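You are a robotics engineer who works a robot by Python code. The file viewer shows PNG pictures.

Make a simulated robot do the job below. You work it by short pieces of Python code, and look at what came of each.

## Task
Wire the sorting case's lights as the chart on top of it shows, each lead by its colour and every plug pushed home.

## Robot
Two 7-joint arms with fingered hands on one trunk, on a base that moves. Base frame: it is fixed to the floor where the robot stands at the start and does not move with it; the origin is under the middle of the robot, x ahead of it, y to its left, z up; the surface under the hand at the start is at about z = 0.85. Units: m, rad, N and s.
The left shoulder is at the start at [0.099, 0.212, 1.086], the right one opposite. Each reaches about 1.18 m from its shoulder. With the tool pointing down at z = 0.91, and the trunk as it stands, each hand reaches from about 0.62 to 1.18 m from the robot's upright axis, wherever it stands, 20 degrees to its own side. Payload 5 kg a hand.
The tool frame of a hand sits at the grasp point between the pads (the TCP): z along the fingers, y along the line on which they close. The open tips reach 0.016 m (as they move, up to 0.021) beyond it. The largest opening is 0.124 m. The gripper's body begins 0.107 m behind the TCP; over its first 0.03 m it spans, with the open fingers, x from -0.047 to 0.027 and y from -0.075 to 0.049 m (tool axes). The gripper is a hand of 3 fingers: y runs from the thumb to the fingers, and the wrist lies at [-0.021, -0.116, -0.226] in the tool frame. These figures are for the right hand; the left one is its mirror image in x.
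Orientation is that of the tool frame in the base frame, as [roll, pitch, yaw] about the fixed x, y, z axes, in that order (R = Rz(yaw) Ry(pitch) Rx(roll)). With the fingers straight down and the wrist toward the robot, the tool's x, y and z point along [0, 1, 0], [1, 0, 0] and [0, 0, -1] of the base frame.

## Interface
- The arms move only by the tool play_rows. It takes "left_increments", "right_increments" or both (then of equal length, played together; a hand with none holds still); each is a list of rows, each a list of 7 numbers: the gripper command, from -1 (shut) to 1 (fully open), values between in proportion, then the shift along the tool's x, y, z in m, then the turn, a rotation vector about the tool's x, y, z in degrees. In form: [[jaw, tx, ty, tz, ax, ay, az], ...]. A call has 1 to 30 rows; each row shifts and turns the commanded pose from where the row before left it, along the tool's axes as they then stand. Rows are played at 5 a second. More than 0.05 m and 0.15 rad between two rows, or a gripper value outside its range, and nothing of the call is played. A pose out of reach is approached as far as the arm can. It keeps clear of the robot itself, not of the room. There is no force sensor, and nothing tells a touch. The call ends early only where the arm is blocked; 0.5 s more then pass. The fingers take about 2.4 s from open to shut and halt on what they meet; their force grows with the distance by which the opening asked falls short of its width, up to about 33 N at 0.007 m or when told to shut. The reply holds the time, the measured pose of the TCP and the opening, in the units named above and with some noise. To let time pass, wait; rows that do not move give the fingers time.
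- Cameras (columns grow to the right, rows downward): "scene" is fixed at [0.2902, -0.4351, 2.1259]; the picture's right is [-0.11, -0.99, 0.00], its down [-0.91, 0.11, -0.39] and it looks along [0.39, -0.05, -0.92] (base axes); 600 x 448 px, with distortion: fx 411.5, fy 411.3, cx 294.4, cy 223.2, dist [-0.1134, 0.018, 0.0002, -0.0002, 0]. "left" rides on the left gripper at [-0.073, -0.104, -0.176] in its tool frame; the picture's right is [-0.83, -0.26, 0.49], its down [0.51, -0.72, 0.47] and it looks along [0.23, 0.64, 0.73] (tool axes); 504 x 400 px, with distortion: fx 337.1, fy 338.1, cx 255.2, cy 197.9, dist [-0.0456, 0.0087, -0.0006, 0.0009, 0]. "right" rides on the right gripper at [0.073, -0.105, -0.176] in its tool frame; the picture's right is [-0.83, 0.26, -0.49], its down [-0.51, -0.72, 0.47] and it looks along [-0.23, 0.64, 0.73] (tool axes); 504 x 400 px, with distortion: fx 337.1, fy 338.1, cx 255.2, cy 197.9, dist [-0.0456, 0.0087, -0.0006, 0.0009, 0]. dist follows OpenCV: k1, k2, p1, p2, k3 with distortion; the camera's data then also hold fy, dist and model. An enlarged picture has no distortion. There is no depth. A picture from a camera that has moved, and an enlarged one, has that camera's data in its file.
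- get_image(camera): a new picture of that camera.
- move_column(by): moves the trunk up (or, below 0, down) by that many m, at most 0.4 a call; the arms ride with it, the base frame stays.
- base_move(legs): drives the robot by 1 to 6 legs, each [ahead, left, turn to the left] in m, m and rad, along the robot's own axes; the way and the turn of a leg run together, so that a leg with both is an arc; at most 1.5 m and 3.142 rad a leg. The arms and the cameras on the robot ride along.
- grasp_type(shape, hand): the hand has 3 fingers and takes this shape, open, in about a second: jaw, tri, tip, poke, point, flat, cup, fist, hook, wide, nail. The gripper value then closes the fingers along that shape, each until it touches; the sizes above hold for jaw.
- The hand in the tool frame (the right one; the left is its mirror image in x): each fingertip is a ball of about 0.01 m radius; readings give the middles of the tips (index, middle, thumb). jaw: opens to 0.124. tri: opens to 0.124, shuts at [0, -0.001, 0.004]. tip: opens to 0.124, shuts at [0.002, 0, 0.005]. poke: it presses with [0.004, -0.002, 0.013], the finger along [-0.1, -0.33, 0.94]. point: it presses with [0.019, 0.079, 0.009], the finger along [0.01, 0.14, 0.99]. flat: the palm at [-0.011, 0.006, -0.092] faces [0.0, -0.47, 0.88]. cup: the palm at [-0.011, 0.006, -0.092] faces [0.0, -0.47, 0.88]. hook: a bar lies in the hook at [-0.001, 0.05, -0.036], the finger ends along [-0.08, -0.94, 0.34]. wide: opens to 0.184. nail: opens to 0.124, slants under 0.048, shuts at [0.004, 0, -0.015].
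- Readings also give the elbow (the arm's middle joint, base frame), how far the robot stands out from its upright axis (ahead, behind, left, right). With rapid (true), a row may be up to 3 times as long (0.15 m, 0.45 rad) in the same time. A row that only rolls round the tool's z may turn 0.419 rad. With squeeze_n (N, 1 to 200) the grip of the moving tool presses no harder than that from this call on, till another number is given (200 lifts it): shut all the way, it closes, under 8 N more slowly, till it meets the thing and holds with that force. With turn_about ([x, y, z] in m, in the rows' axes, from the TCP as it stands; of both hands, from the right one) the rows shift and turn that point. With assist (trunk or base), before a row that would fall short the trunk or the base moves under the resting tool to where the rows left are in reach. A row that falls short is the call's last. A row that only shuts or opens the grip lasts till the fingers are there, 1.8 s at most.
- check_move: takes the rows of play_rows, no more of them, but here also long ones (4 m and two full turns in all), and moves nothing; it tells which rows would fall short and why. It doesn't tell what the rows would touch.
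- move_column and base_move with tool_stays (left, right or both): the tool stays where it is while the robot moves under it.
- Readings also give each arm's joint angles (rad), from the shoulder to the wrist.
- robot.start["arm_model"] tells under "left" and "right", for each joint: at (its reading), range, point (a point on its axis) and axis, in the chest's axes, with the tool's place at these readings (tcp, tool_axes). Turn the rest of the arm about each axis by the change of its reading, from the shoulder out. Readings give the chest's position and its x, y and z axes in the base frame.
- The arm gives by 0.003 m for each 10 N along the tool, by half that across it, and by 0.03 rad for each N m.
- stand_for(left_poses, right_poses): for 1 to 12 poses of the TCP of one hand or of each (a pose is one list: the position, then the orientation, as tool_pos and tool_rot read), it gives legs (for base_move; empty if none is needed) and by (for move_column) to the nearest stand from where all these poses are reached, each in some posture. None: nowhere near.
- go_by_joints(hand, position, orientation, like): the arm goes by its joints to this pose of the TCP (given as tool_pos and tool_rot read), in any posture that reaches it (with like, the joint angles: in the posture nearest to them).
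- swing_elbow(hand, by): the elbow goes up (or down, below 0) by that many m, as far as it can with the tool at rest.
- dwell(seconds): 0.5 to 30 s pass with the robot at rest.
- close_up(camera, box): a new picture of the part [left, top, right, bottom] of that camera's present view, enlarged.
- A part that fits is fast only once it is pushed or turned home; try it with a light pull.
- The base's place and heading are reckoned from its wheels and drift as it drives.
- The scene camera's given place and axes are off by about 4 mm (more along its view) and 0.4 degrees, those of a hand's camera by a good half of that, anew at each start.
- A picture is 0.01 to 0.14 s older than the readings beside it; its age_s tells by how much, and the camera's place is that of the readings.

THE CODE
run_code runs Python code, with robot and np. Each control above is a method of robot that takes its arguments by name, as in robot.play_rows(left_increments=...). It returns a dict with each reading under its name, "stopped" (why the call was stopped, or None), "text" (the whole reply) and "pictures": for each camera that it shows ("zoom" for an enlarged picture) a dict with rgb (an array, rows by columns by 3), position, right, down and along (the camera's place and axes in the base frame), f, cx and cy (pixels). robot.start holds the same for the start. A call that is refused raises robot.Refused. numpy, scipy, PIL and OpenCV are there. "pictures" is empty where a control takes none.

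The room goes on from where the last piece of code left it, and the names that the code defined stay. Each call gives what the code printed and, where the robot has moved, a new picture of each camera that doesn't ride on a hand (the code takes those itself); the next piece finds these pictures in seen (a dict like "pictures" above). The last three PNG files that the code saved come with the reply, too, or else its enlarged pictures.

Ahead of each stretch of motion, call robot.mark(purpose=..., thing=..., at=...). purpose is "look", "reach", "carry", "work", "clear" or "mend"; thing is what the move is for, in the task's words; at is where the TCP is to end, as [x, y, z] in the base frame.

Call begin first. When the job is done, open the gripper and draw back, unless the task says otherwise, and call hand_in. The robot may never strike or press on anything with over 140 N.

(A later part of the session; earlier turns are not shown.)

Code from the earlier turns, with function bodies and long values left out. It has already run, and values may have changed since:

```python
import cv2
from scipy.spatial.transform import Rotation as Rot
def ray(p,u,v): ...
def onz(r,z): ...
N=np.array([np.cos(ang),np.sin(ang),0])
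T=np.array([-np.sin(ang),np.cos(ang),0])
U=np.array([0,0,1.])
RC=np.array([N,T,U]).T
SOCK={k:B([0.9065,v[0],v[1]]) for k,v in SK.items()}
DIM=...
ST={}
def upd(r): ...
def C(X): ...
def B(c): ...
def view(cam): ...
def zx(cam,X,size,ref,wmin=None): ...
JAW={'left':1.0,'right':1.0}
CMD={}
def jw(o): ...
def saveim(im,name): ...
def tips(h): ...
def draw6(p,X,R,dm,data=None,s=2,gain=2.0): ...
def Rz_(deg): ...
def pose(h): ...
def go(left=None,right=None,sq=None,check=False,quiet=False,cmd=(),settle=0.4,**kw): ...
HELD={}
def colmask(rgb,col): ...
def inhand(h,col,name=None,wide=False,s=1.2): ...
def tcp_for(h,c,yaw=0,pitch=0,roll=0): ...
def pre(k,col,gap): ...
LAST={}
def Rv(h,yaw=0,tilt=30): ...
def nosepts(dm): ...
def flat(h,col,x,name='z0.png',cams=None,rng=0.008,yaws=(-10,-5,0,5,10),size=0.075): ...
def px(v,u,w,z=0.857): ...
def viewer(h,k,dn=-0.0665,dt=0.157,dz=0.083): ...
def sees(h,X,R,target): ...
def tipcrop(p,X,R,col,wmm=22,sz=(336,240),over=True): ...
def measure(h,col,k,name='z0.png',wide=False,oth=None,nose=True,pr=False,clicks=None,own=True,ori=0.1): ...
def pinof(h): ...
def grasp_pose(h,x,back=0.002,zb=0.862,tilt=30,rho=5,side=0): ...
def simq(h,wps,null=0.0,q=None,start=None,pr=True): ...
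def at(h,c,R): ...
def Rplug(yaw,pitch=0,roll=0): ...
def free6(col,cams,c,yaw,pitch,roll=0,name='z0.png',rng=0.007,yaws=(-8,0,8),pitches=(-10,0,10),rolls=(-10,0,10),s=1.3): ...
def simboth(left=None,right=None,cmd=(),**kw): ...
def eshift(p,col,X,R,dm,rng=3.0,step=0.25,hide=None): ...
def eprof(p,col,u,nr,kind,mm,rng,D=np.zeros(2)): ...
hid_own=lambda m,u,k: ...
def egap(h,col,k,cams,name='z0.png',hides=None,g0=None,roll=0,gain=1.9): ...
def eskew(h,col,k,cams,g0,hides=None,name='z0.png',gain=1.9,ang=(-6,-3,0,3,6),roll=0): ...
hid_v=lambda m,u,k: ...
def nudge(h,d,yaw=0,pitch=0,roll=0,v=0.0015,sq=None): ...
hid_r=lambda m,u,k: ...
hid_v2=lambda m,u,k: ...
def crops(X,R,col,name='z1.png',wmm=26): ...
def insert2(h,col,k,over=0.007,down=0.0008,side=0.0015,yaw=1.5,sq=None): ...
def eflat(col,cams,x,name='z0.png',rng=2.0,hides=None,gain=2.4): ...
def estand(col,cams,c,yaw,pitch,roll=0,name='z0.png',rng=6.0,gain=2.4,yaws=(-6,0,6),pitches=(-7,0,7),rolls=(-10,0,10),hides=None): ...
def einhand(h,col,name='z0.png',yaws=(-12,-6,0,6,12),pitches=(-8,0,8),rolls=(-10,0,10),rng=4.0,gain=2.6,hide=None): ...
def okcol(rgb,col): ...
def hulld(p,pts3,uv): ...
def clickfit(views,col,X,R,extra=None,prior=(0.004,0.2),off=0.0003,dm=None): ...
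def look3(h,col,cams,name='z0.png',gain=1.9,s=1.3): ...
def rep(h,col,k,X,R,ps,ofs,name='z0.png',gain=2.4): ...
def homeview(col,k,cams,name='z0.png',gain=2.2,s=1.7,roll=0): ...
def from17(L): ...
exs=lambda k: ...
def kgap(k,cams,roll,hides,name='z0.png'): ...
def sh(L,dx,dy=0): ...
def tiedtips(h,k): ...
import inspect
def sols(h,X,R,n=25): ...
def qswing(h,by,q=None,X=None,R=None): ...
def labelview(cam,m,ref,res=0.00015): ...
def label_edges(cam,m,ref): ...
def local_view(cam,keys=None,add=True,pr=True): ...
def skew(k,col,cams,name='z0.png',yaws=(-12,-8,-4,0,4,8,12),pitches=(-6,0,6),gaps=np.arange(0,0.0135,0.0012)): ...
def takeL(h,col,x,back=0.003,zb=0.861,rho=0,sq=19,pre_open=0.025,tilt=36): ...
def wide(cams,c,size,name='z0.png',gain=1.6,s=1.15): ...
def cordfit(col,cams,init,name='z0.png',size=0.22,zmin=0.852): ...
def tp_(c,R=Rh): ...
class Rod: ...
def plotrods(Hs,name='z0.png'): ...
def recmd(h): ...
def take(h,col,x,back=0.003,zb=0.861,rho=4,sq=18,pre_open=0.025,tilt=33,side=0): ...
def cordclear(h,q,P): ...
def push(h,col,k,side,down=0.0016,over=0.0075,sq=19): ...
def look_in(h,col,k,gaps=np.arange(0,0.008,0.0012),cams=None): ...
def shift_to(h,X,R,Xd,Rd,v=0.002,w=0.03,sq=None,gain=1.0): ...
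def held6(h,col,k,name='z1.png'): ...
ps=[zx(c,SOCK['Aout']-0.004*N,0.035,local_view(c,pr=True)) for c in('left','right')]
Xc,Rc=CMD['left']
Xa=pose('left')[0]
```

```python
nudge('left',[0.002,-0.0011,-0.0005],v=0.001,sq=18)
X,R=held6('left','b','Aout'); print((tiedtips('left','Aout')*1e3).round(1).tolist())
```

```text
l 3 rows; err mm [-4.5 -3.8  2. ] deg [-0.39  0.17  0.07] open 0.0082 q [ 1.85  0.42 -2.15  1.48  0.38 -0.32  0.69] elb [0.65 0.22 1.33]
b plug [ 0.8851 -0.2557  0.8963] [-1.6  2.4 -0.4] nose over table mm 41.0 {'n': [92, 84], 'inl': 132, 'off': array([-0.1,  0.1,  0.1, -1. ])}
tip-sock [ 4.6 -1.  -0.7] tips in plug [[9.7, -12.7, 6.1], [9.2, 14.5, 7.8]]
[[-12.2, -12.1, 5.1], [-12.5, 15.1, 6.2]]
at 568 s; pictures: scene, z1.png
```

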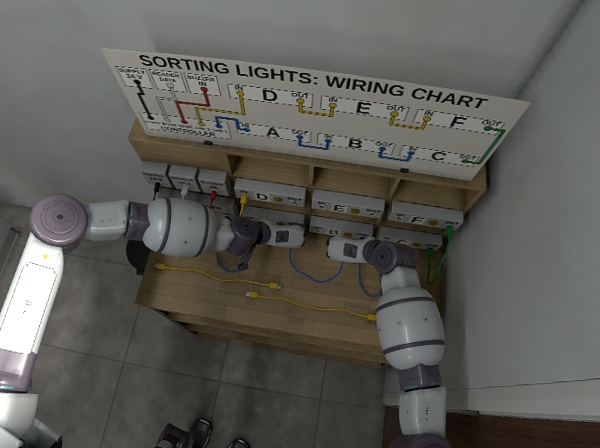

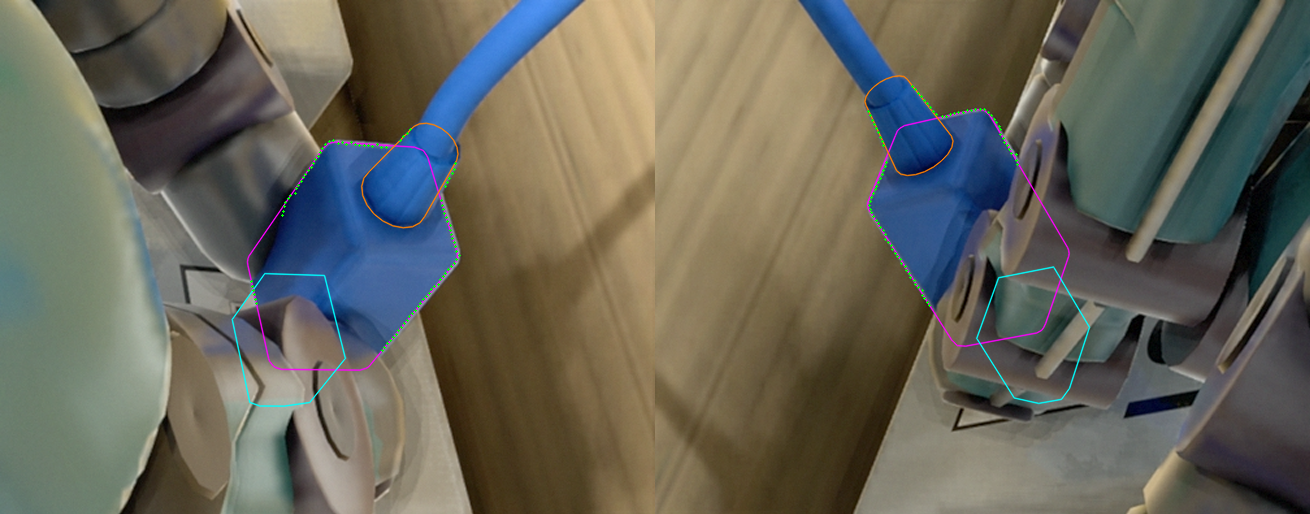

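```python
robot.mark(purpose='mend',thing='blue plug in A OUT (grip further back)',at=(pose('left')[0]-0.015*N).tolist())
nudge('left',[-0.003,-0.001,0.0],v=0.003)
upd(robot.play_rows(left_increments=[[jw(0.022),0,0,0,0,0,0]])); JAW['left']=jw(0.022)
t_=tiedtips('left','Aout'); print((t_*1e3).round(1).tolist())
d=np.array([-(0.0085+0.01285+0.0055),0,0.002])-t_.mean(0); print(d)
nudge('left',d,v=0.006); t_=tiedtips('left','Aout'); print((t_*1e3).round(1).tolist())
X,R=look_in('left','b','Aout',gaps=np.arange(0.005,0.0135,0.0012))
```

```text
l 2 rows; err mm [-2.9 -2.1  0.4] deg [-0.31  0.18  0.22] open 0.0077 q [ 1.85  0.42 -2.15  1.49  0.38 -0.33  0.69] elb [0.65 0.22 1.33]
[[-12.1, -22.6, 5.7], [-13.3, 18.8, 2.5]]
[-0.0142  0.0019 -0.0021]
l 3 rows; err mm [-0.2 -2.6  0.7] deg [-0.39  0.08 -0.05] open 0.0193 q [ 1.83  0.44 -2.13  1.52  0.35 -0.35  0.69] elb [0.65 0.23 1.32]
[[-22.9, -18.7, 3.6], [-24.0, 17.1, 1.4]]
[(np.float64(0.0), np.float64(5.0), -4, -3), (np.float64(0.0), np.float64(6.2), -4, -3), (np.float64(0.0), np.float64(7.4), -4, -3), (np.float64(0.0), np.float64(8.6), -4, -3)]
Traceback (most recent call last):
  File "code297", line 6, in look_in
    X,R=skew(k,col,cams or [h,OTH[h]],yaws=(-4,0,4),pitches=(-3,0,3),gaps=gaps)
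        ~~~~^^^^^^^^^^^^^^^^^^^^^^^^^^^^^^^^^^^^^^^^^^^^^^^^^^^^^^^^^^^^^^^^^^^
  File "code230", line 10, in skew
    out=[fitN(ps,col,c[4],c[5],prior=(0.003,0.1),rngs=(1.2,0.9,0.7,0.5,0.4,0.3),off=0.0002) for c in c_[:3]]
         ~~~~^^^^^^^^^^^^^^^^^^^^^^^^^^^^^^^^^^^^^^^^^^^^^^^^^^^^^^^^^^^^^^^^^^^^^^^^^^^^^^
  File "code78", line 37, in fitN
    so=least_squares(res,x,x_scale=[.001]*3+[.05]*3+[.001]*(len(x)-6)); x=so.x
  File "code78", line 31, in res
    X,R=un(x); r_=np.concatenate([((proj(p,X+of(x,i)+m3@R.T)-tu)*nr).sum(1)/mm/max(sg,0.35/mm) for p,m3,tu,nr,mm,i in data])
                  ~~~~~~~~~~~~~~^^^^^^^^^^^^^^^^^^^^^^^^^^^^^^^^^^^^^^^^^^^^^^^^^^^^^^^^^^^^^^^^^^^^^^^^^^^^^^^^^^^^^^^^^^^^
ValueError: need at least one array to concatenate
at 572 s; pictures: scene, 6043_zoom.png, 6044_zoom.png, 6045_zoom.png
```

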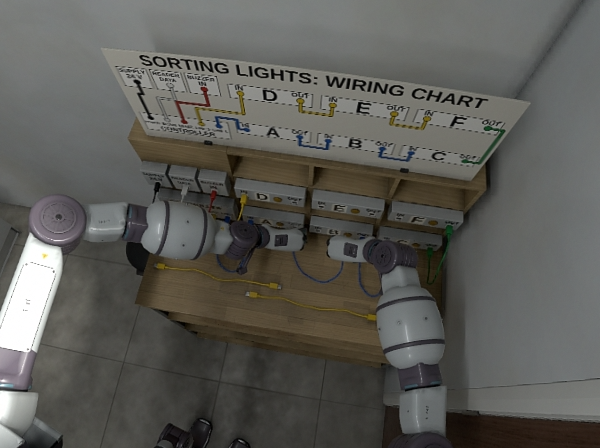

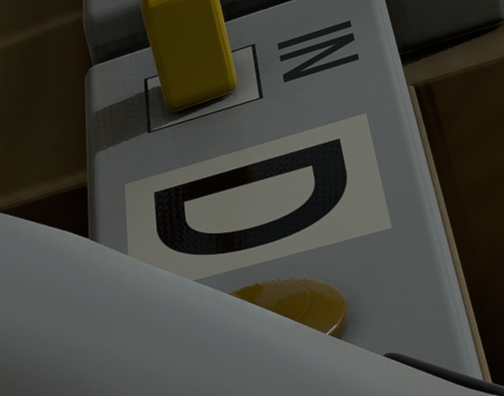

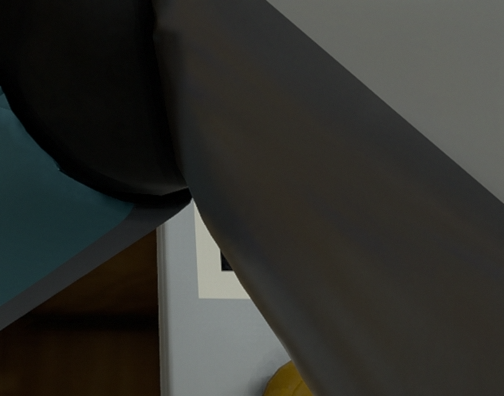

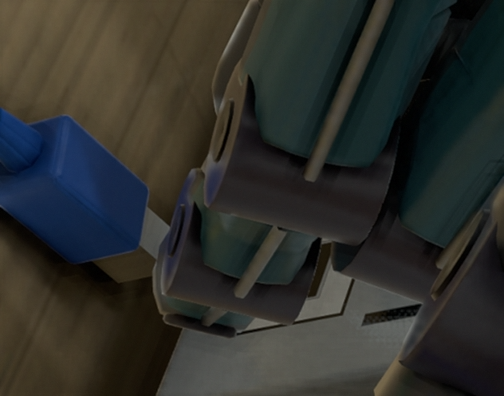

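```python
wide(['left','right','scene'],[0.87,-0.255,0.865],0.13,gain=1.9,name='z1.png',s=0.85)
X,R,p,im=inhand('right','b',name='z2.png'); print('tool frame',(HELD['right'][0]*1e3).round(1))
```

```text
r plug [ 0.8473 -0.4158  0.9701] [-9.2  1.7  3. ] tips in plug [[-5.0, 16.1, 3.8], [-3.7, -16.3, 4.3]] {'n': 73, 'med': 0.037, 'sd': array([0.17, 0.12, 0.13, 0.34, 0.23, 0.22])}
tool frame [-0.6 -2.  10.3]
at 572 s; pictures: z1.png, z2.png
```

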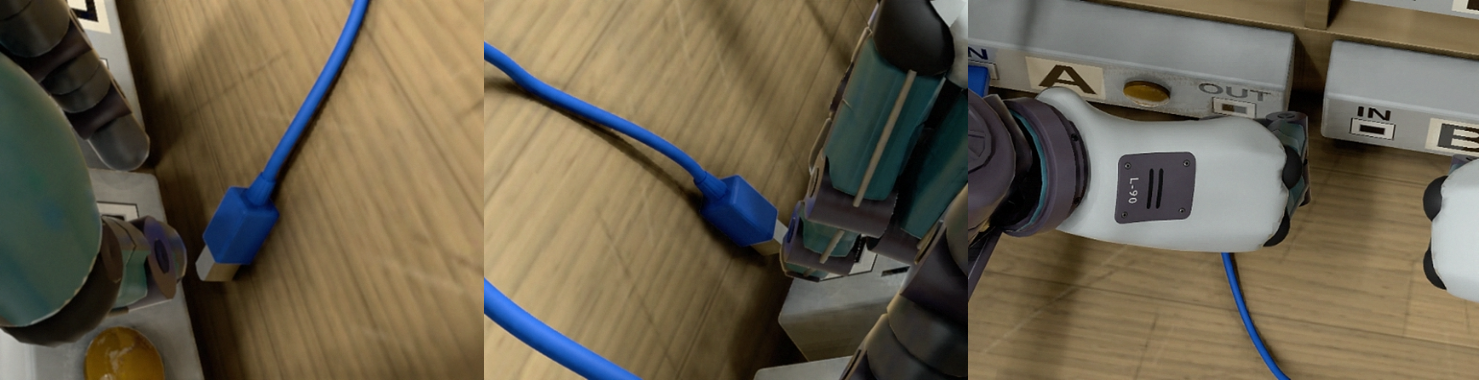

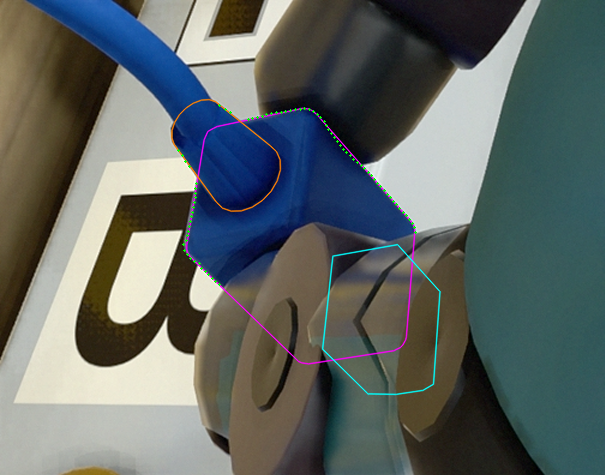

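```python
vl=view('left'); vr=view('right')
def blobc(cam,v,c,col='b',size=0.08):
    p=zx(cam,B(c),size,v); m=(colmask(p['rgb'],col)>0).astype(np.uint8); dt=cv2.distanceTransform(m,cv2.DIST_L2,5); j=np.unravel_index(np.argmax(dt),dt.shape); return p['position'],ray(p,j[1],j[0])
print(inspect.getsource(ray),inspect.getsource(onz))
for cam,v in(('left',vl),('right',vr)):
    p=zx(cam,B([0.87,-0.25,0.86]),0.08,v); m=(colmask(p['rgb'],'b')>0).astype(np.uint8); dt=cv2.distanceTransform(m,cv2.DIST_L2,5); j=np.unravel_index(np.argmax(dt),dt.shape); c=px(p,j[1],j[0],0.858); print(cam,c)
X,R=free6('b',['right','left'],c,20,3,0,name='z1.png',rng=0.006,yaws=(-20,-10,0,10,20),pitches=(-6,0,6),rolls=(-30,-15,0,15,30))
```

```text
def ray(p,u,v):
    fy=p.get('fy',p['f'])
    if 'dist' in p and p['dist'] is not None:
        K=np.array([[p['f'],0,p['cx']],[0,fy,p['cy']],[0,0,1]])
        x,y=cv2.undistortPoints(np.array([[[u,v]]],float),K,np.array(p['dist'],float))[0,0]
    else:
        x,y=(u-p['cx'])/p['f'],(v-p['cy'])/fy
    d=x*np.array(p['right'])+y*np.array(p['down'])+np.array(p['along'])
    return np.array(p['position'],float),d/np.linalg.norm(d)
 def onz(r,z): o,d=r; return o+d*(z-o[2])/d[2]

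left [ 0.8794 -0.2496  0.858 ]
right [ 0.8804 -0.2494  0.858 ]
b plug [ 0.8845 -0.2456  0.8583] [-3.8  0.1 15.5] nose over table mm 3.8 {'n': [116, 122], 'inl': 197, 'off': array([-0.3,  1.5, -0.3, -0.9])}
at 572 s; pictures: z1.png
```

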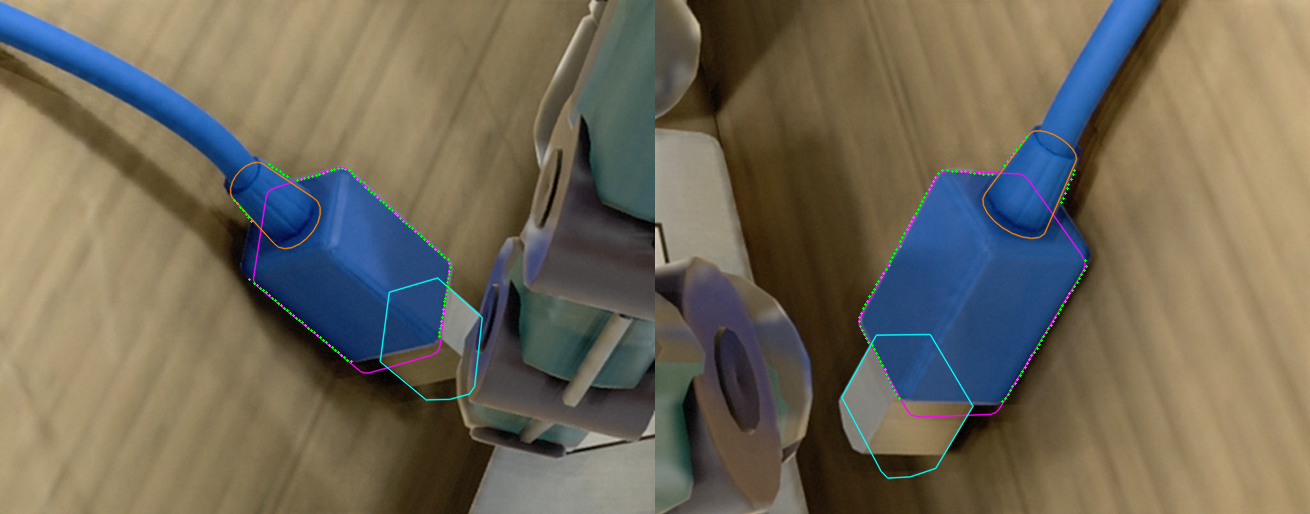

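```python
X,R=free6('b',['right','left'],[0.8845,-0.2456,0.858],15,0,90,name='z1.png',rng=0.004,yaws=(-8,0,8),pitches=(-6,0,6),rolls=(-20,-10,0,10,20))
```

```text
b plug [ 0.8838 -0.2466  0.8579] [89.7  0.4 15.3] nose over table mm 2.1 {'n': [155, 161], 'inl': 233, 'off': array([-0.1,  0.7, -0.1, -0.4])}
at 572 s; pictures: z1.png
```

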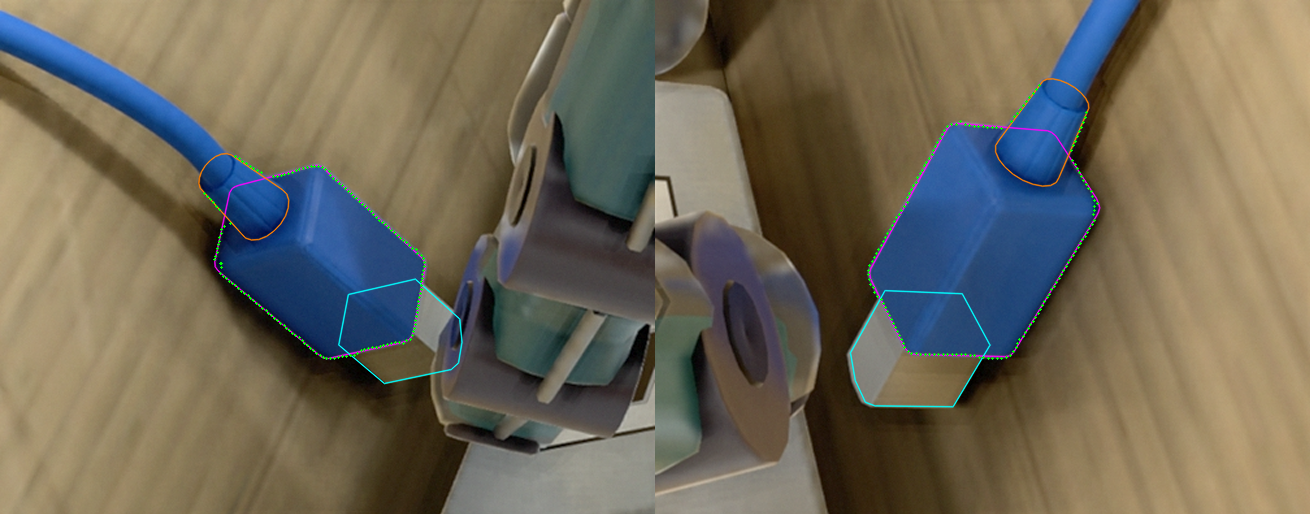

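```python
robot.mark(purpose='mend',thing='blue lead: lower the held end so the fallen plug rolls flat',at=B([0.825,-0.41,0.90]).tolist())
Xc,Rc=CMD['left']
Rw=[at('right',[0.825,-0.412,0.893],Rv('right',0,31))]
Lw=[(Xc-0.012*N+0.002*U+0.004*T,Rz_(10)@Rc,jw(0.028))]
simboth(Lw,Rw,v=0.016,cmd=('left','right'))
go(left=Lw,right=Rw,v=0.016,cmd=('left','right'),settle=0.8)
wide(['left','right','scene'],[0.87,-0.255,0.865],0.13,gain=1.9,name='z1.png',s=0.85)
```

```text
1: gap 0.055(8,9) wall 0.088 chord 0.182 marg 0.43 0.91 q6 -0.37 -0.94
2: gap 0.052(8,9) wall 0.088 chord 0.177 marg 0.45 0.92 q6 -0.41 -0.93
3: gap 0.050(8,9) wall 0.089 chord 0.172 marg 0.47 0.92 q6 -0.46 -0.92
4: gap 0.050(8,9) wall 0.090 chord 0.168 marg 0.48 0.93 q6 -0.50 -0.90
5: gap 0.053(9,9) wall 0.091 chord 0.166 marg 0.50 0.93 q6 -0.55 -0.89
6: gap 0.053(9,9) wall 0.093 chord 0.166 marg 0.52 0.93 q6 -0.59 -0.88
7: gap 0.054(9,9) wall 0.094 chord 0.166 marg 0.53 0.94 q6 -0.60 -0.88
7: gap 0.054(9,9) wall 0.094 chord 0.166 marg 0.53 0.94 q6 -0.60 -0.88
l 7 rows; err mm [ 0.3 -2.7 -1.7] deg [-0.29  0.14  0.01] open 0.0269 q [ 1.81  0.44 -2.08  1.58  0.34 -0.59  0.78] elb [0.65 0.23 1.31]
r 7 rows; err mm [ 2.8 -0.1 -0.8] deg [ 0.03  0.04 -0.49] open 0.0111 q [ 1.37  0.75 -1.32  1.31  1.95 -0.86 -1.8 ] elb [ 0.3  -0.61  1.18]
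at 574 s; pictures: scene, z1.png
```

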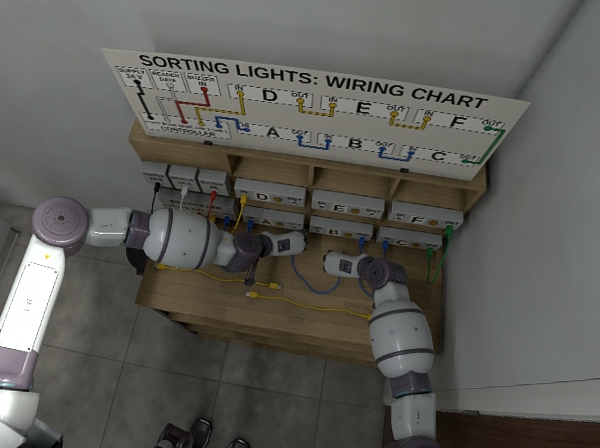

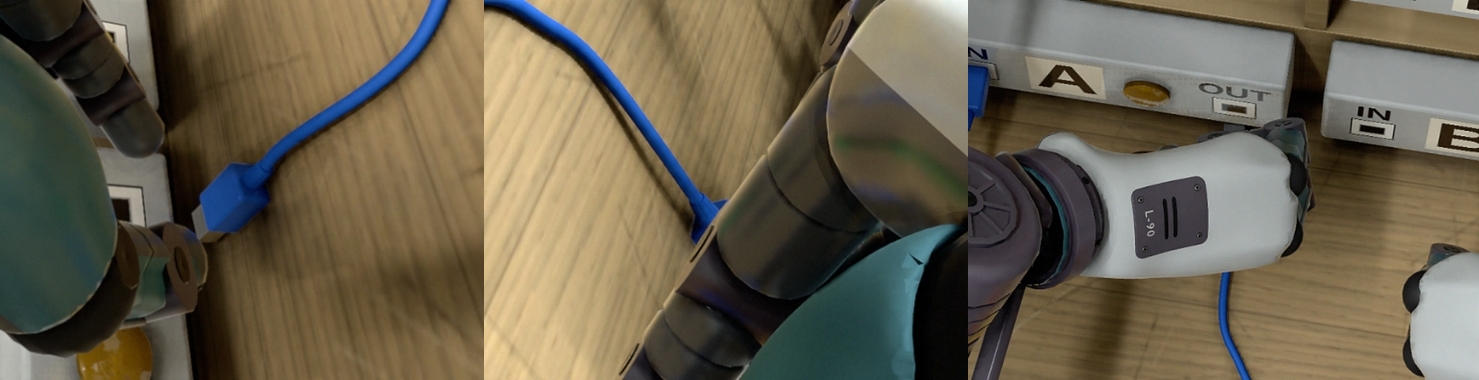

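```python
import inspect
for h in ('left','right'):
    X,R=pose(h); print(h,'tcp',C(X).round(4),'pinch',C(X+R@pinof(h)).round(4),'tips',tips(h).round(4).tolist(),ST[h+'_opening'],np.round(ST[h+'_joint angles'],2))
ims=[robot.get_image(camera=c)['pictures'][c]['rgb'] for c in('left','right')]
saveim(np.hstack(ims),'a0.png')
wide(['scene'],(0.83,-0.33,0.87),0.35,'a1.png',s=1.6)
wide(['left','right'],(0.885,-0.26,0.857),0.1,'a2.png')
print(DIM)
```

```text
left tcp [ 0.8689 -0.2519  0.9033] pinch [ 0.8714 -0.2512  0.8996] tips [[0.8755, -0.2743, 0.9003], [0.8461, -0.2479, 0.9565], [0.8657, -0.2278, 0.8987]] 0.0269 [ 1.81  0.44 -2.08  1.58  0.34 -0.59  0.78]
right tcp [ 0.8255 -0.4116  0.896 ] pinch [ 0.8278 -0.4121  0.8922] tips [[0.8254, -0.3989, 0.8901], [0.7995, -0.414, 0.9635], [0.8284, -0.4292, 0.8944]] 0.0111 [ 1.37  0.75 -1.32  1.31  1.95 -0.86 -1.8 ]
{'line': {'L': 0.025736828707466797, 'W': 0.01571652461266577, 'H': 0.01350289985054331, 'nl': 0.013120803449380575, 'nw': 0.01134201275424485, 'nh': 0.008159656060925181, 'rl': 0.01, 'r0': 0.00398, 'r1': 0.002945067498595294, 'r': 0.0015979028218485493, 'cl': 0.0021765542753960096, 'cw': 0.0006515510743553505, 'ch': 0.0023985644763840326}, 'white': {'L': 0.027685398980209934, 'W': 0.0169, 'H': 0.009937436487316521, 'nl': 0.0094, 'nw': 0.012, 'nh': 0.0045, 'rl': 0.0100047757746674, 'r0': 0.003960482666949556, 'r1': 0.0029922550438137713, 'r': 0.001800511561317267, 'cl': 0.0018, 'cw': 0.0005, 'ch': 0.0013}, 'black': {'L': 0.0272, 'W': 0.012, 'H': 0.012, 'nl': 0.0095, 'nw': 0.0052, 'nh': 0.0052, 'rl': 0.01, 'r0': 0.00403, 'r1': 0.0029, 'r': 0.002}, 'red': {'L': 0.0261, 'W': 0.012, 'H': 0.012, 'nl': 0.0138, 'nw': 0.0035, 'nh': 0.0035, 'rl': 0.01, 'r0': 0.00403, 'r1': 0.0029, 'r': 0.002, 'ci': 0.0008, 'cl': 0.0013}}
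at 574 s; pictures: a0.png, a1.png, a2.png
```

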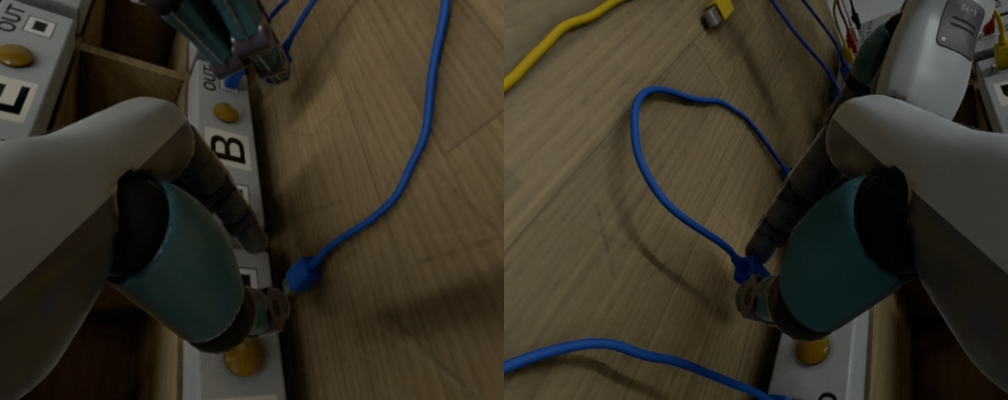

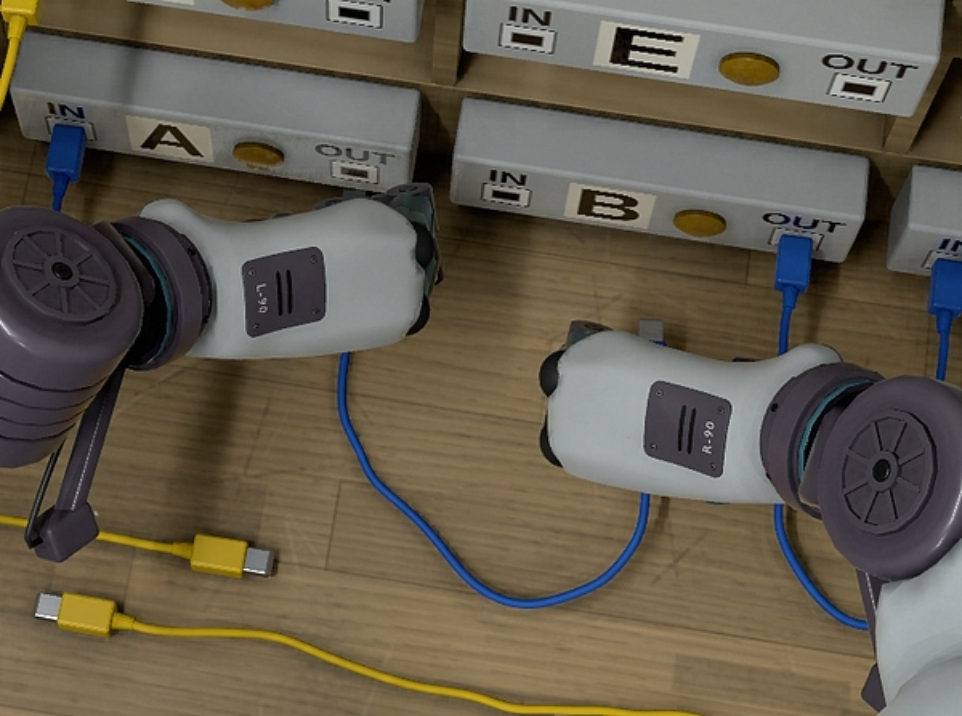

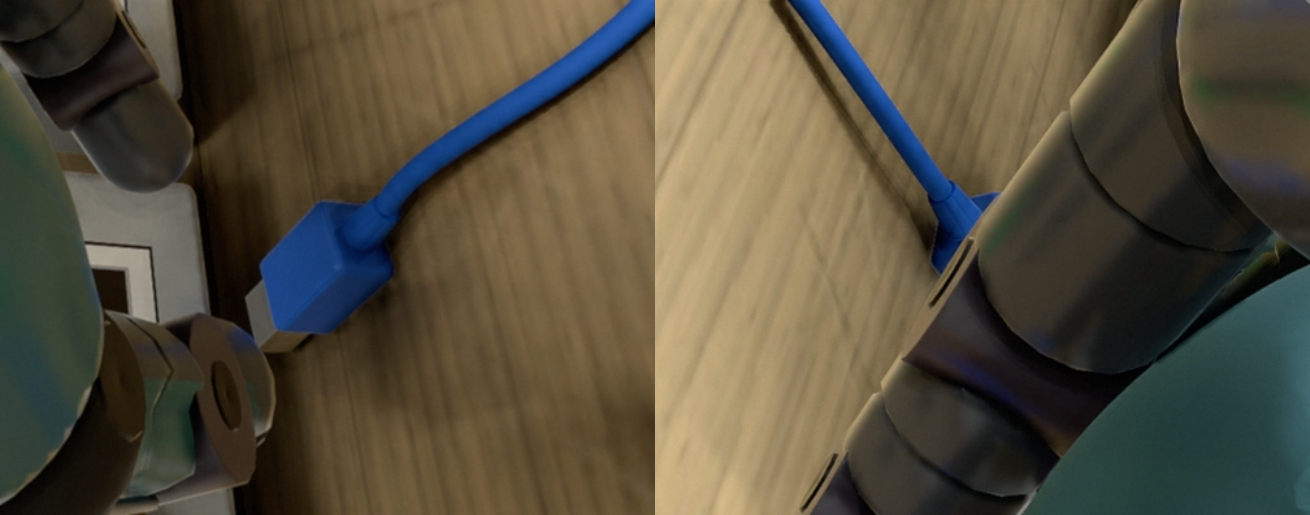

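```python
x=flat('left','b',np.array([0.885,-0.26,np.radians(5)]),name='z0.png',rng=0.012,yaws=(-15,-10,-5,0,5,10,15,20,25,30))
X,R=free6('b',['left'],[x[0],x[1],0.857],np.degrees(x[2]),0,0,name='z1.png',rolls=(-30,-15,0,15,30,45,60,90),pitches=(-8,0,8))
```

```text
flat b [ 0.8876 -0.2573] 7.1 109 0.96
b plug [ 0.8872 -0.2571  0.8575] [0.  0.2 7.8] nose over table mm 3.3 {'n': 109, 'med': 0.035}
at 574 s; pictures: z0.png, z1.png
```

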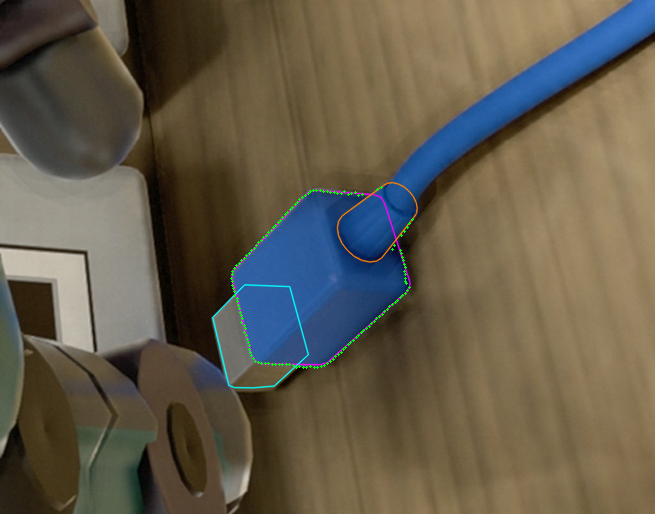

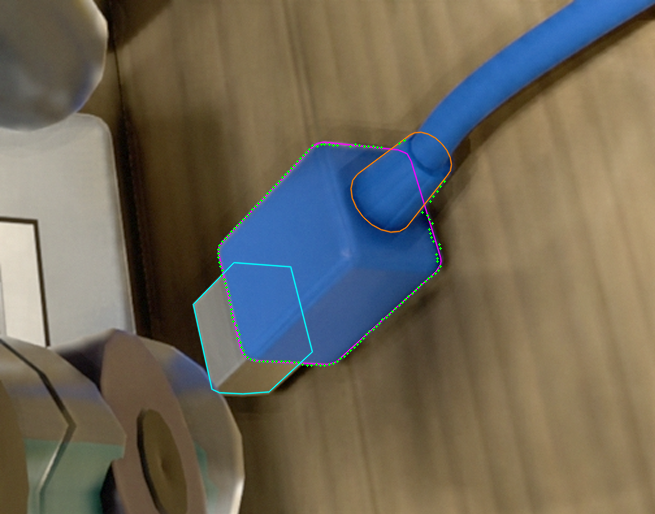

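```python
x=np.array([0.8874,-0.2572,np.radians(7.4)])
Xg,Rg=grasp_pose('left',x,back=0.0038,zb=0.861,rho=4,tilt=35)
simq('left',[(Xg+0.013*U,Rg),(Xg,Rg)])
go(left=[(Xg+0.013*U,Rg),(Xg,Rg)],check=True)
ft=np.array(ST['left_fingertips']); print([C(Xg+Rg@f).round(4) for f in ft])
print(pinof('left'),pinof('right'))
X,R=pose('left'); print(np.degrees(Rot.from_matrix(Rg@R.T).as_rotvec()@RC))
```

```text
l [ 0.881 -0.258  0.878] err 0.0001 margin 0.45 q [ 1.79  0.41 -2.12  1.5   0.35 -0.47  0.74] elb [0.65 0.22 1.3 ] wrist [ 0.75 -0.14  1.07] cam [ 0.71 -0.17  0.97]
l [ 0.881 -0.258  0.865] err 0.0000 margin 0.46 q [ 1.77  0.41 -2.11  1.48  0.33 -0.46  0.74] elb [0.65 0.21 1.29] wrist [ 0.75 -0.14  1.05] cam [ 0.71 -0.17  0.96]
2 rows: every row is in reach
left fingertips at the last pose, as now bent (base frame): [[0.779, -0.507, 0.862], [0.76, -0.473, 0.919], [0.786, -0.459, 0.861]]
[array([ 0.886 , -0.2811,  0.8612]), array([ 0.8589, -0.2536,  0.9181]), array([ 0.8797, -0.234 ,  0.8606])]
[ 0.     -0.0005  0.0045] [ 0.     -0.0005  0.0045]
[ 1.1197  0.3286 -4.3784]
at 574 s; pictures: scene
```

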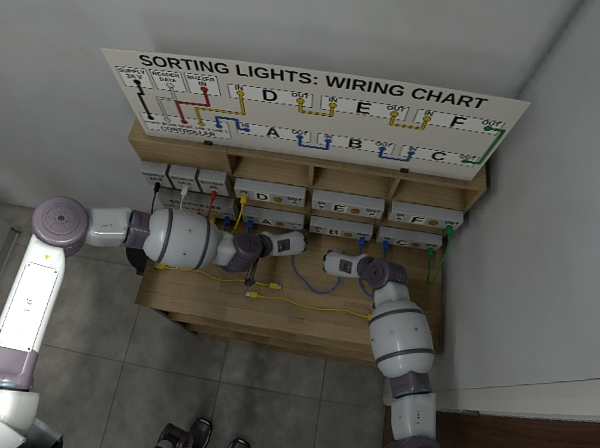

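```python
robot.mark(purpose='mend',thing='blue plug for A OUT, picked up again',at=Xg.tolist())
take('left','b',x,back=0.0036,zb=0.861,rho=4,tilt=35,pre_open=0.027)
X,R,p,im=inhand('left','b','z0.png')
```

```text
l 5 rows; err mm [ 0.5 -1.8  2.7] deg [-0.13 -0.36  0.01] open 0.0261 q [ 1.76  0.4  -2.1   1.48  0.33 -0.47  0.73] elb [0.65 0.21 1.29]
open tips [[-4.0, -25.4, 7.3], [-2.0, 22.2, 7.3]]
l open 0.0088 tips [-0.003, 0.0138, 0.006] [0.0015, -0.0173, 0.0025] dev [ 1.2 -1.8  0.6]
l open 0.01 tips [-0.0037, 0.014, 0.0052] [0.002, -0.0158, 0.0032] dev [ 1.3 -4.   2.5]
shut tips [[-5.4, -18.8, 5.3], [-1.9, 11.3, 7.7]]
l plug [ 0.887  -0.2611  0.8589] [ 3.8 -0.3  5. ] tips in plug [[-3.9, -14.9, 4.1], [-1.6, 15.4, 4.5]] {'n': 58, 'med': 0.046, 'sd': array([0.18, 0.12, 0.13, 0.36, 0.22, 0.23])}
at 578 s; pictures: scene, z0.png
```

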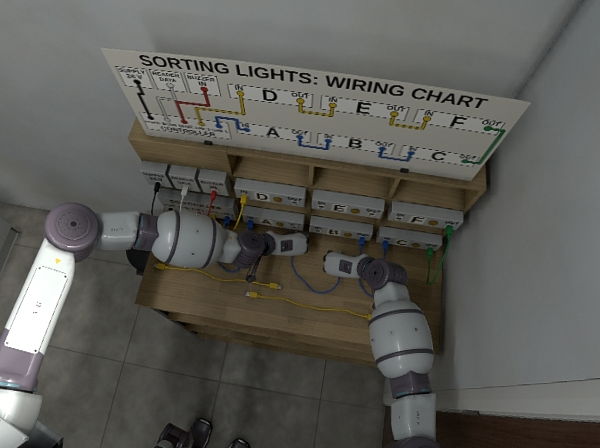

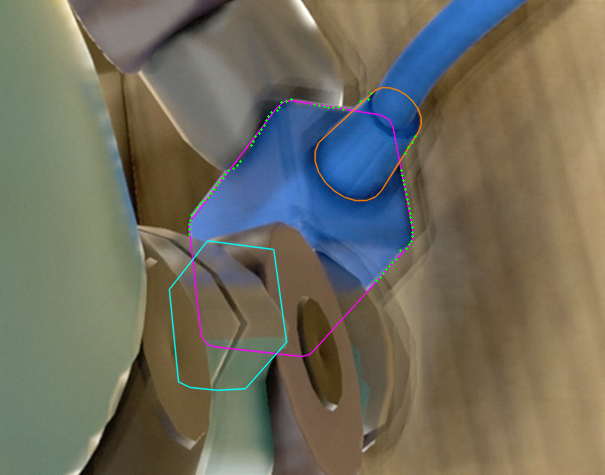

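```python
k='Aout'
w1=tcp_for('left',(0.874,-0.2595,0.8635),yaw=3,roll=2); w2=tcp_for('left',(0.871,-0.257,0.880),yaw=1,roll=1); w3=tcp_for('left',pre(k,'b',0.005))
robot.mark(purpose='carry',thing='blue plug to A OUT',at=w3[0].tolist())
Xv,Rv_=viewer('right',k)
recmd('right')
Lw=[w1+(None,0.012),w2+(None,0.02),w3+(None,0.015)]; Rw=[(Xv,Rv_,None,0.03)]
simboth(Lw,Rw)
print(sees('right',Xv,Rv_,SOCK[k]-0.005*N))
```

```text
1: gap 0.041(8,9) wall 0.092 chord 0.165 marg 0.50 0.92 q6 -0.46 -0.87
2: gap 0.047(8,9) wall 0.090 chord 0.170 marg 0.52 0.92 q6 -0.43 -0.91
3: gap 0.055(8,9) wall 0.090 chord 0.176 marg 0.52 0.93 q6 -0.40 -0.94
4: gap 0.059(8,9) wall 0.090 chord 0.180 marg 0.52 0.93 q6 -0.38 -0.96
4: gap 0.059(8,9) wall 0.090 chord 0.180 marg 0.52 0.93 q6 -0.38 -0.96
clear 9 mm, px 256,185, dist 0.39, az 51, el 31
at 578 s; pictures: none, as the robot has not moved
```

```python
Lw=[w1+(None,0.007),w2+(None,0.012),w3+(None,0.01)]
go(left=Lw,right=Rw,sq=14)
X,R=measure('left','b',k,wide=True)
```

```text
l 7 rows; err mm [-0.8  3.2 -2.2] deg [ 0.48  0.6  -0.04] open 0.009 q [ 1.8   0.48 -2.08  1.56  0.28 -0.37  0.74] elb [0.65 0.25 1.31]
r 7 rows; err mm [-0.3  0.1  1.8] deg [-0.13 -0.1   0.04] open 0.0112 q [ 1.49  0.75 -1.33  1.32  1.96 -0.94 -1.71] elb [ 0.31 -0.61  1.22]
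  own [-0.  -0.3  4.4] tip [-6.6  6.3 -2. ] 64
  two [-1.5  1.2  2.1] tip [-4.8  3.7 -3.9] [87, 44] 97
  nose 1 shift mm [-0.3  0.8] score 0.31 0.26
l Aout plug [-2.   1.4  1.7] tip-sock [-4.8  3.3 -4.1] tips [[-5.5, -14.2, 4.0], [-2.6, 17.5, 5.0]] [88, 86] 111 [ 0.1 -0.   0.1 -0.1]
at 580 s; pictures: scene, z0.png
```

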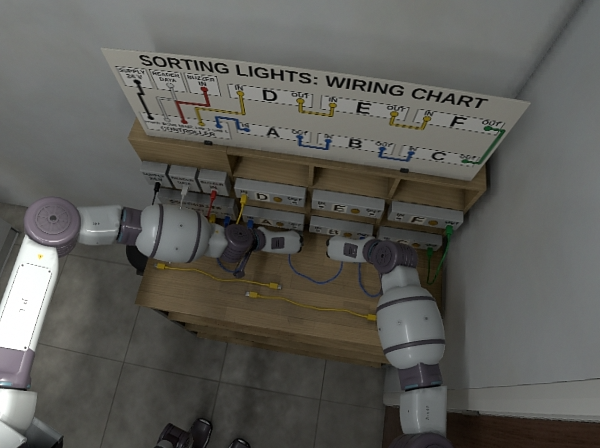

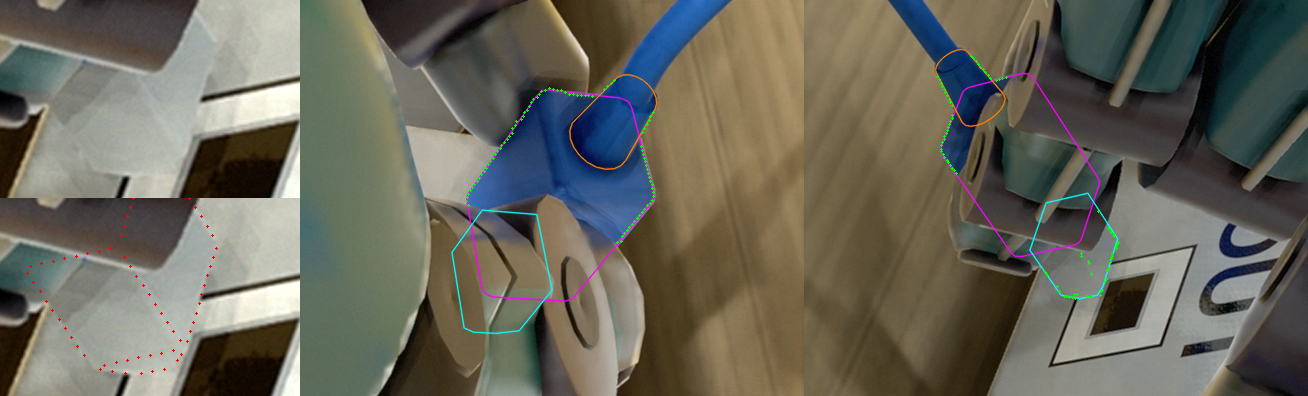

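```python
robot.mark(purpose='work',thing='blue plug into A OUT',at=tcp_for('left',pre(k,'b',-0.013))[0].tolist())
shift_to('left',LAST['X'],LAST['R'],B(pre(k,'b',0.002)+[0,0.0002,0]),Rplug(0),v=0.004)
X,R=measure('left','b',k)
```

```text
l 2 rows; err mm [ 0.6  1.4 -2.8] deg [ 0.51  0.32 -0.  ] open 0.009 q [ 1.83  0.46 -2.12  1.55  0.3  -0.36  0.71] elb [0.65 0.24 1.32]
  own [-0.8  0.5 -0.1] tip [-1.1 -0.1 -0.9] 72
  two [-0.8 -0.3  0.6] tip [-1.   0.3 -0.4] [87, 39] 100
  nose 1 shift mm [-0.3  0.6] score 0.74 0.58
l Aout plug [ 0.5 -0.2 -0.1] tip-sock [-1.  -0.3 -0.5] tips [[-4.9, -15.5, 4.1], [-2.2, 16.2, 4.9]] [87, 110] 132 [0.2 0.1 0.1 0.1]
at 581 s; pictures: scene, z0.png
```

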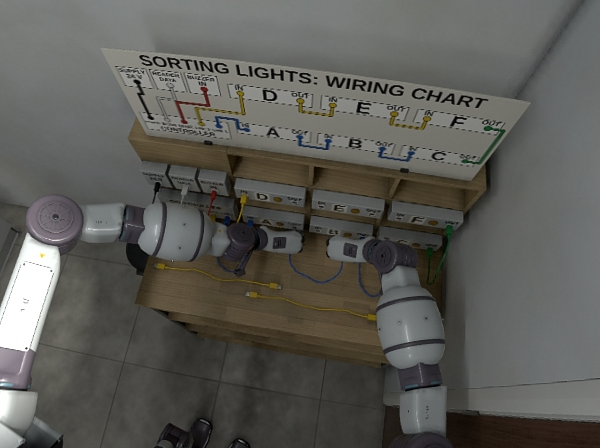

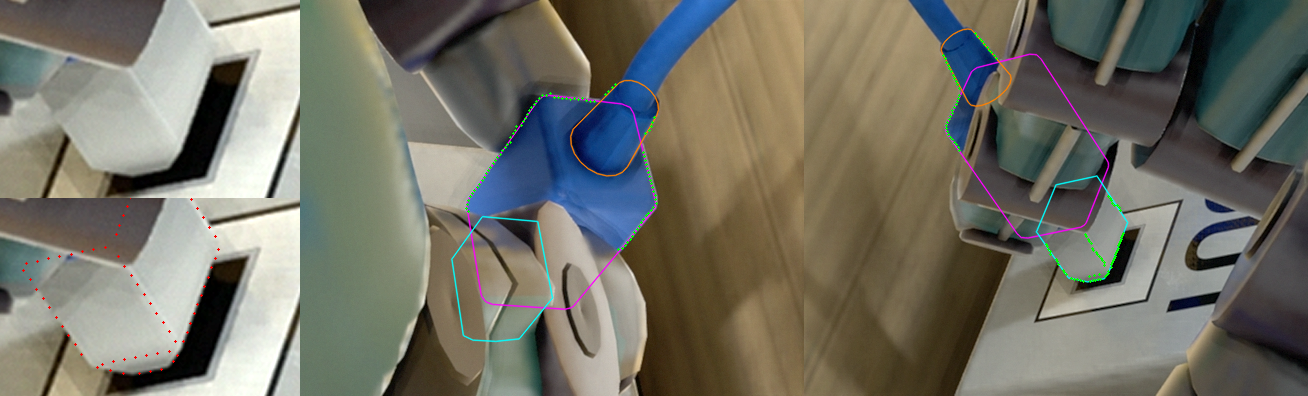

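```python
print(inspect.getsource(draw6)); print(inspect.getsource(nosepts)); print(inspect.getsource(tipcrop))
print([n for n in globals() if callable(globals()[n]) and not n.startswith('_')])
p=zx('right',SOCK[k],0.03,local_view('right',pr=True))
im=cv2.resize(np.clip(p['rgb']*1.6,0,255).astype(np.uint8),None,fx=2,fy=2,interpolation=cv2.INTER_CUBIC)
def prj(p,P):
    d=np.atleast_2d(P)-p['position']; return np.c_[d@p['right']/(d@p['along'])*p['f']+p['cx'],d@p['down']/(d@p['along'])*p['f']+p['cy']]
im2=im.copy()
for w_,h_,c_ in((0.01134,0.00816,(0,255,0)),):
    P=[SOCK[k]+a*w_/2*T+b*h_/2*U for a,b in((1,1),(1,-1),(-1,-1),(-1,1))]
    cv2.polylines(im2,[((prj(p,P)+0.5)*2-0.5).round().astype(np.int32)],True,c_,1)
for q in (prj(p,LAST['X']+nosepts(DIM['line'])@LAST['R'].T)+0.5)*2-0.5: cv2.circle(im2,tuple(int(round(v)) for v in q),2,(255,0,0),-1)
saveim(im,'z0.png'); saveim(im2,'z1.png')
```

```text
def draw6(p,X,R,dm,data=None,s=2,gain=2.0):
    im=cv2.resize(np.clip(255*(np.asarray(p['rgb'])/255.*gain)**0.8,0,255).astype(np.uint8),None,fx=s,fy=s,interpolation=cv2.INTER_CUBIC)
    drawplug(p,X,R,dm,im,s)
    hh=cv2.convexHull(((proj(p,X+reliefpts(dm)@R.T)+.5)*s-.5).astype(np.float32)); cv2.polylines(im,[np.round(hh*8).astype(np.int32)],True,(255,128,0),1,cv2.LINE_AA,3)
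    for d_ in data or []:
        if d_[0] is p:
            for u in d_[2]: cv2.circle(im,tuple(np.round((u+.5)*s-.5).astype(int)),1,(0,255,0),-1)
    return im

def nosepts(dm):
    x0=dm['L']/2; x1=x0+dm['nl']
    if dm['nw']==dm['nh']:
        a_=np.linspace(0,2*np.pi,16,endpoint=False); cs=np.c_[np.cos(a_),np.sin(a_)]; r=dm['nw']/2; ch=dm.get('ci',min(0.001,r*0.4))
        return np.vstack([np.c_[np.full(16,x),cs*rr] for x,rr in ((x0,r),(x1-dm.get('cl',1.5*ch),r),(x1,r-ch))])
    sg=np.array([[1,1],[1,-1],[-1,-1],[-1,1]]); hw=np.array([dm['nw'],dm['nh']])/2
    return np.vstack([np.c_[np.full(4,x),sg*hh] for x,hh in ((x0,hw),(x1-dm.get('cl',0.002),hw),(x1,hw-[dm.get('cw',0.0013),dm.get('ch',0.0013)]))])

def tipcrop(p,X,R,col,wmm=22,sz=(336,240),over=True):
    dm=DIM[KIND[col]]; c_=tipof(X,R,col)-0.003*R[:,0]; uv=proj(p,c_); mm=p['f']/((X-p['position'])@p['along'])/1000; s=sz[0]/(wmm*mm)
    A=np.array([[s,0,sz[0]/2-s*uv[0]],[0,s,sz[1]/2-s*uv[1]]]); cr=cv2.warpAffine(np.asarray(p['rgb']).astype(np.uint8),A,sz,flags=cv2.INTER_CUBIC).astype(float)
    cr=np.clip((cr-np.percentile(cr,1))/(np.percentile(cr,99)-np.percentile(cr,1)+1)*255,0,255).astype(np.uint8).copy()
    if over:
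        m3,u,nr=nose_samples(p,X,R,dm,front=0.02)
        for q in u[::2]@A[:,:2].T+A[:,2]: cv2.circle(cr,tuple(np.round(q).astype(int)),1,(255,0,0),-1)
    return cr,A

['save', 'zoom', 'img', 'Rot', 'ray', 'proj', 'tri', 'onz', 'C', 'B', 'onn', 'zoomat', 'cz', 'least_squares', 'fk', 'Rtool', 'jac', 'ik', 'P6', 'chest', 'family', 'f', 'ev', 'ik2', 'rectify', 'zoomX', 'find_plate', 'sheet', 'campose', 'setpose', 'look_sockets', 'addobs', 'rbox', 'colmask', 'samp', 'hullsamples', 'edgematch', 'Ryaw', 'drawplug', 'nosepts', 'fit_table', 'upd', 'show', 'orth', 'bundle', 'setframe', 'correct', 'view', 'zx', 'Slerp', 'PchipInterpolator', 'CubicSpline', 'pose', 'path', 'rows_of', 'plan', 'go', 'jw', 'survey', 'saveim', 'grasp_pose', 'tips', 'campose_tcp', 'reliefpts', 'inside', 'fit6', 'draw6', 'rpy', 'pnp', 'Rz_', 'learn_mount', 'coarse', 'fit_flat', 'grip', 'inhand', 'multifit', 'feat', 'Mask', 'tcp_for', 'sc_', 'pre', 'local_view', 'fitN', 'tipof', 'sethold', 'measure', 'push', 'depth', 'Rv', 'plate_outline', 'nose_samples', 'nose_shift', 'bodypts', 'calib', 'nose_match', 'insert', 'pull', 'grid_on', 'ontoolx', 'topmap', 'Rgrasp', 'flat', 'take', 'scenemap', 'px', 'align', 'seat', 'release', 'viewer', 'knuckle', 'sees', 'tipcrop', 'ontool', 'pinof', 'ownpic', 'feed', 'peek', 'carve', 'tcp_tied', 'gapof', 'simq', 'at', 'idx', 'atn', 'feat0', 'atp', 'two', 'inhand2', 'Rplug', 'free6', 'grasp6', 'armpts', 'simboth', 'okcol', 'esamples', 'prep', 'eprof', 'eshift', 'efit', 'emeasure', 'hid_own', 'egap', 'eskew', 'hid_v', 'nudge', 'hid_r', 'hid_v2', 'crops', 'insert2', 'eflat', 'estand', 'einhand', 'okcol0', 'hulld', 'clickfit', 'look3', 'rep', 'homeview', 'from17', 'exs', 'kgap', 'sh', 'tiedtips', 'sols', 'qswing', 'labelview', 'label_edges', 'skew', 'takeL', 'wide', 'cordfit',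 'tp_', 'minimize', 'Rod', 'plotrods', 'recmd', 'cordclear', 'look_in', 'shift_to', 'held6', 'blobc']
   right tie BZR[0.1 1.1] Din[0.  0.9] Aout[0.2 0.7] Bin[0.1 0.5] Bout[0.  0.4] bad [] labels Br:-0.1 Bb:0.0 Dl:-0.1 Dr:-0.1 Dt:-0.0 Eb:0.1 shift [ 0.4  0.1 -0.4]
at 581 s; pictures: z0.png, z1.png
```

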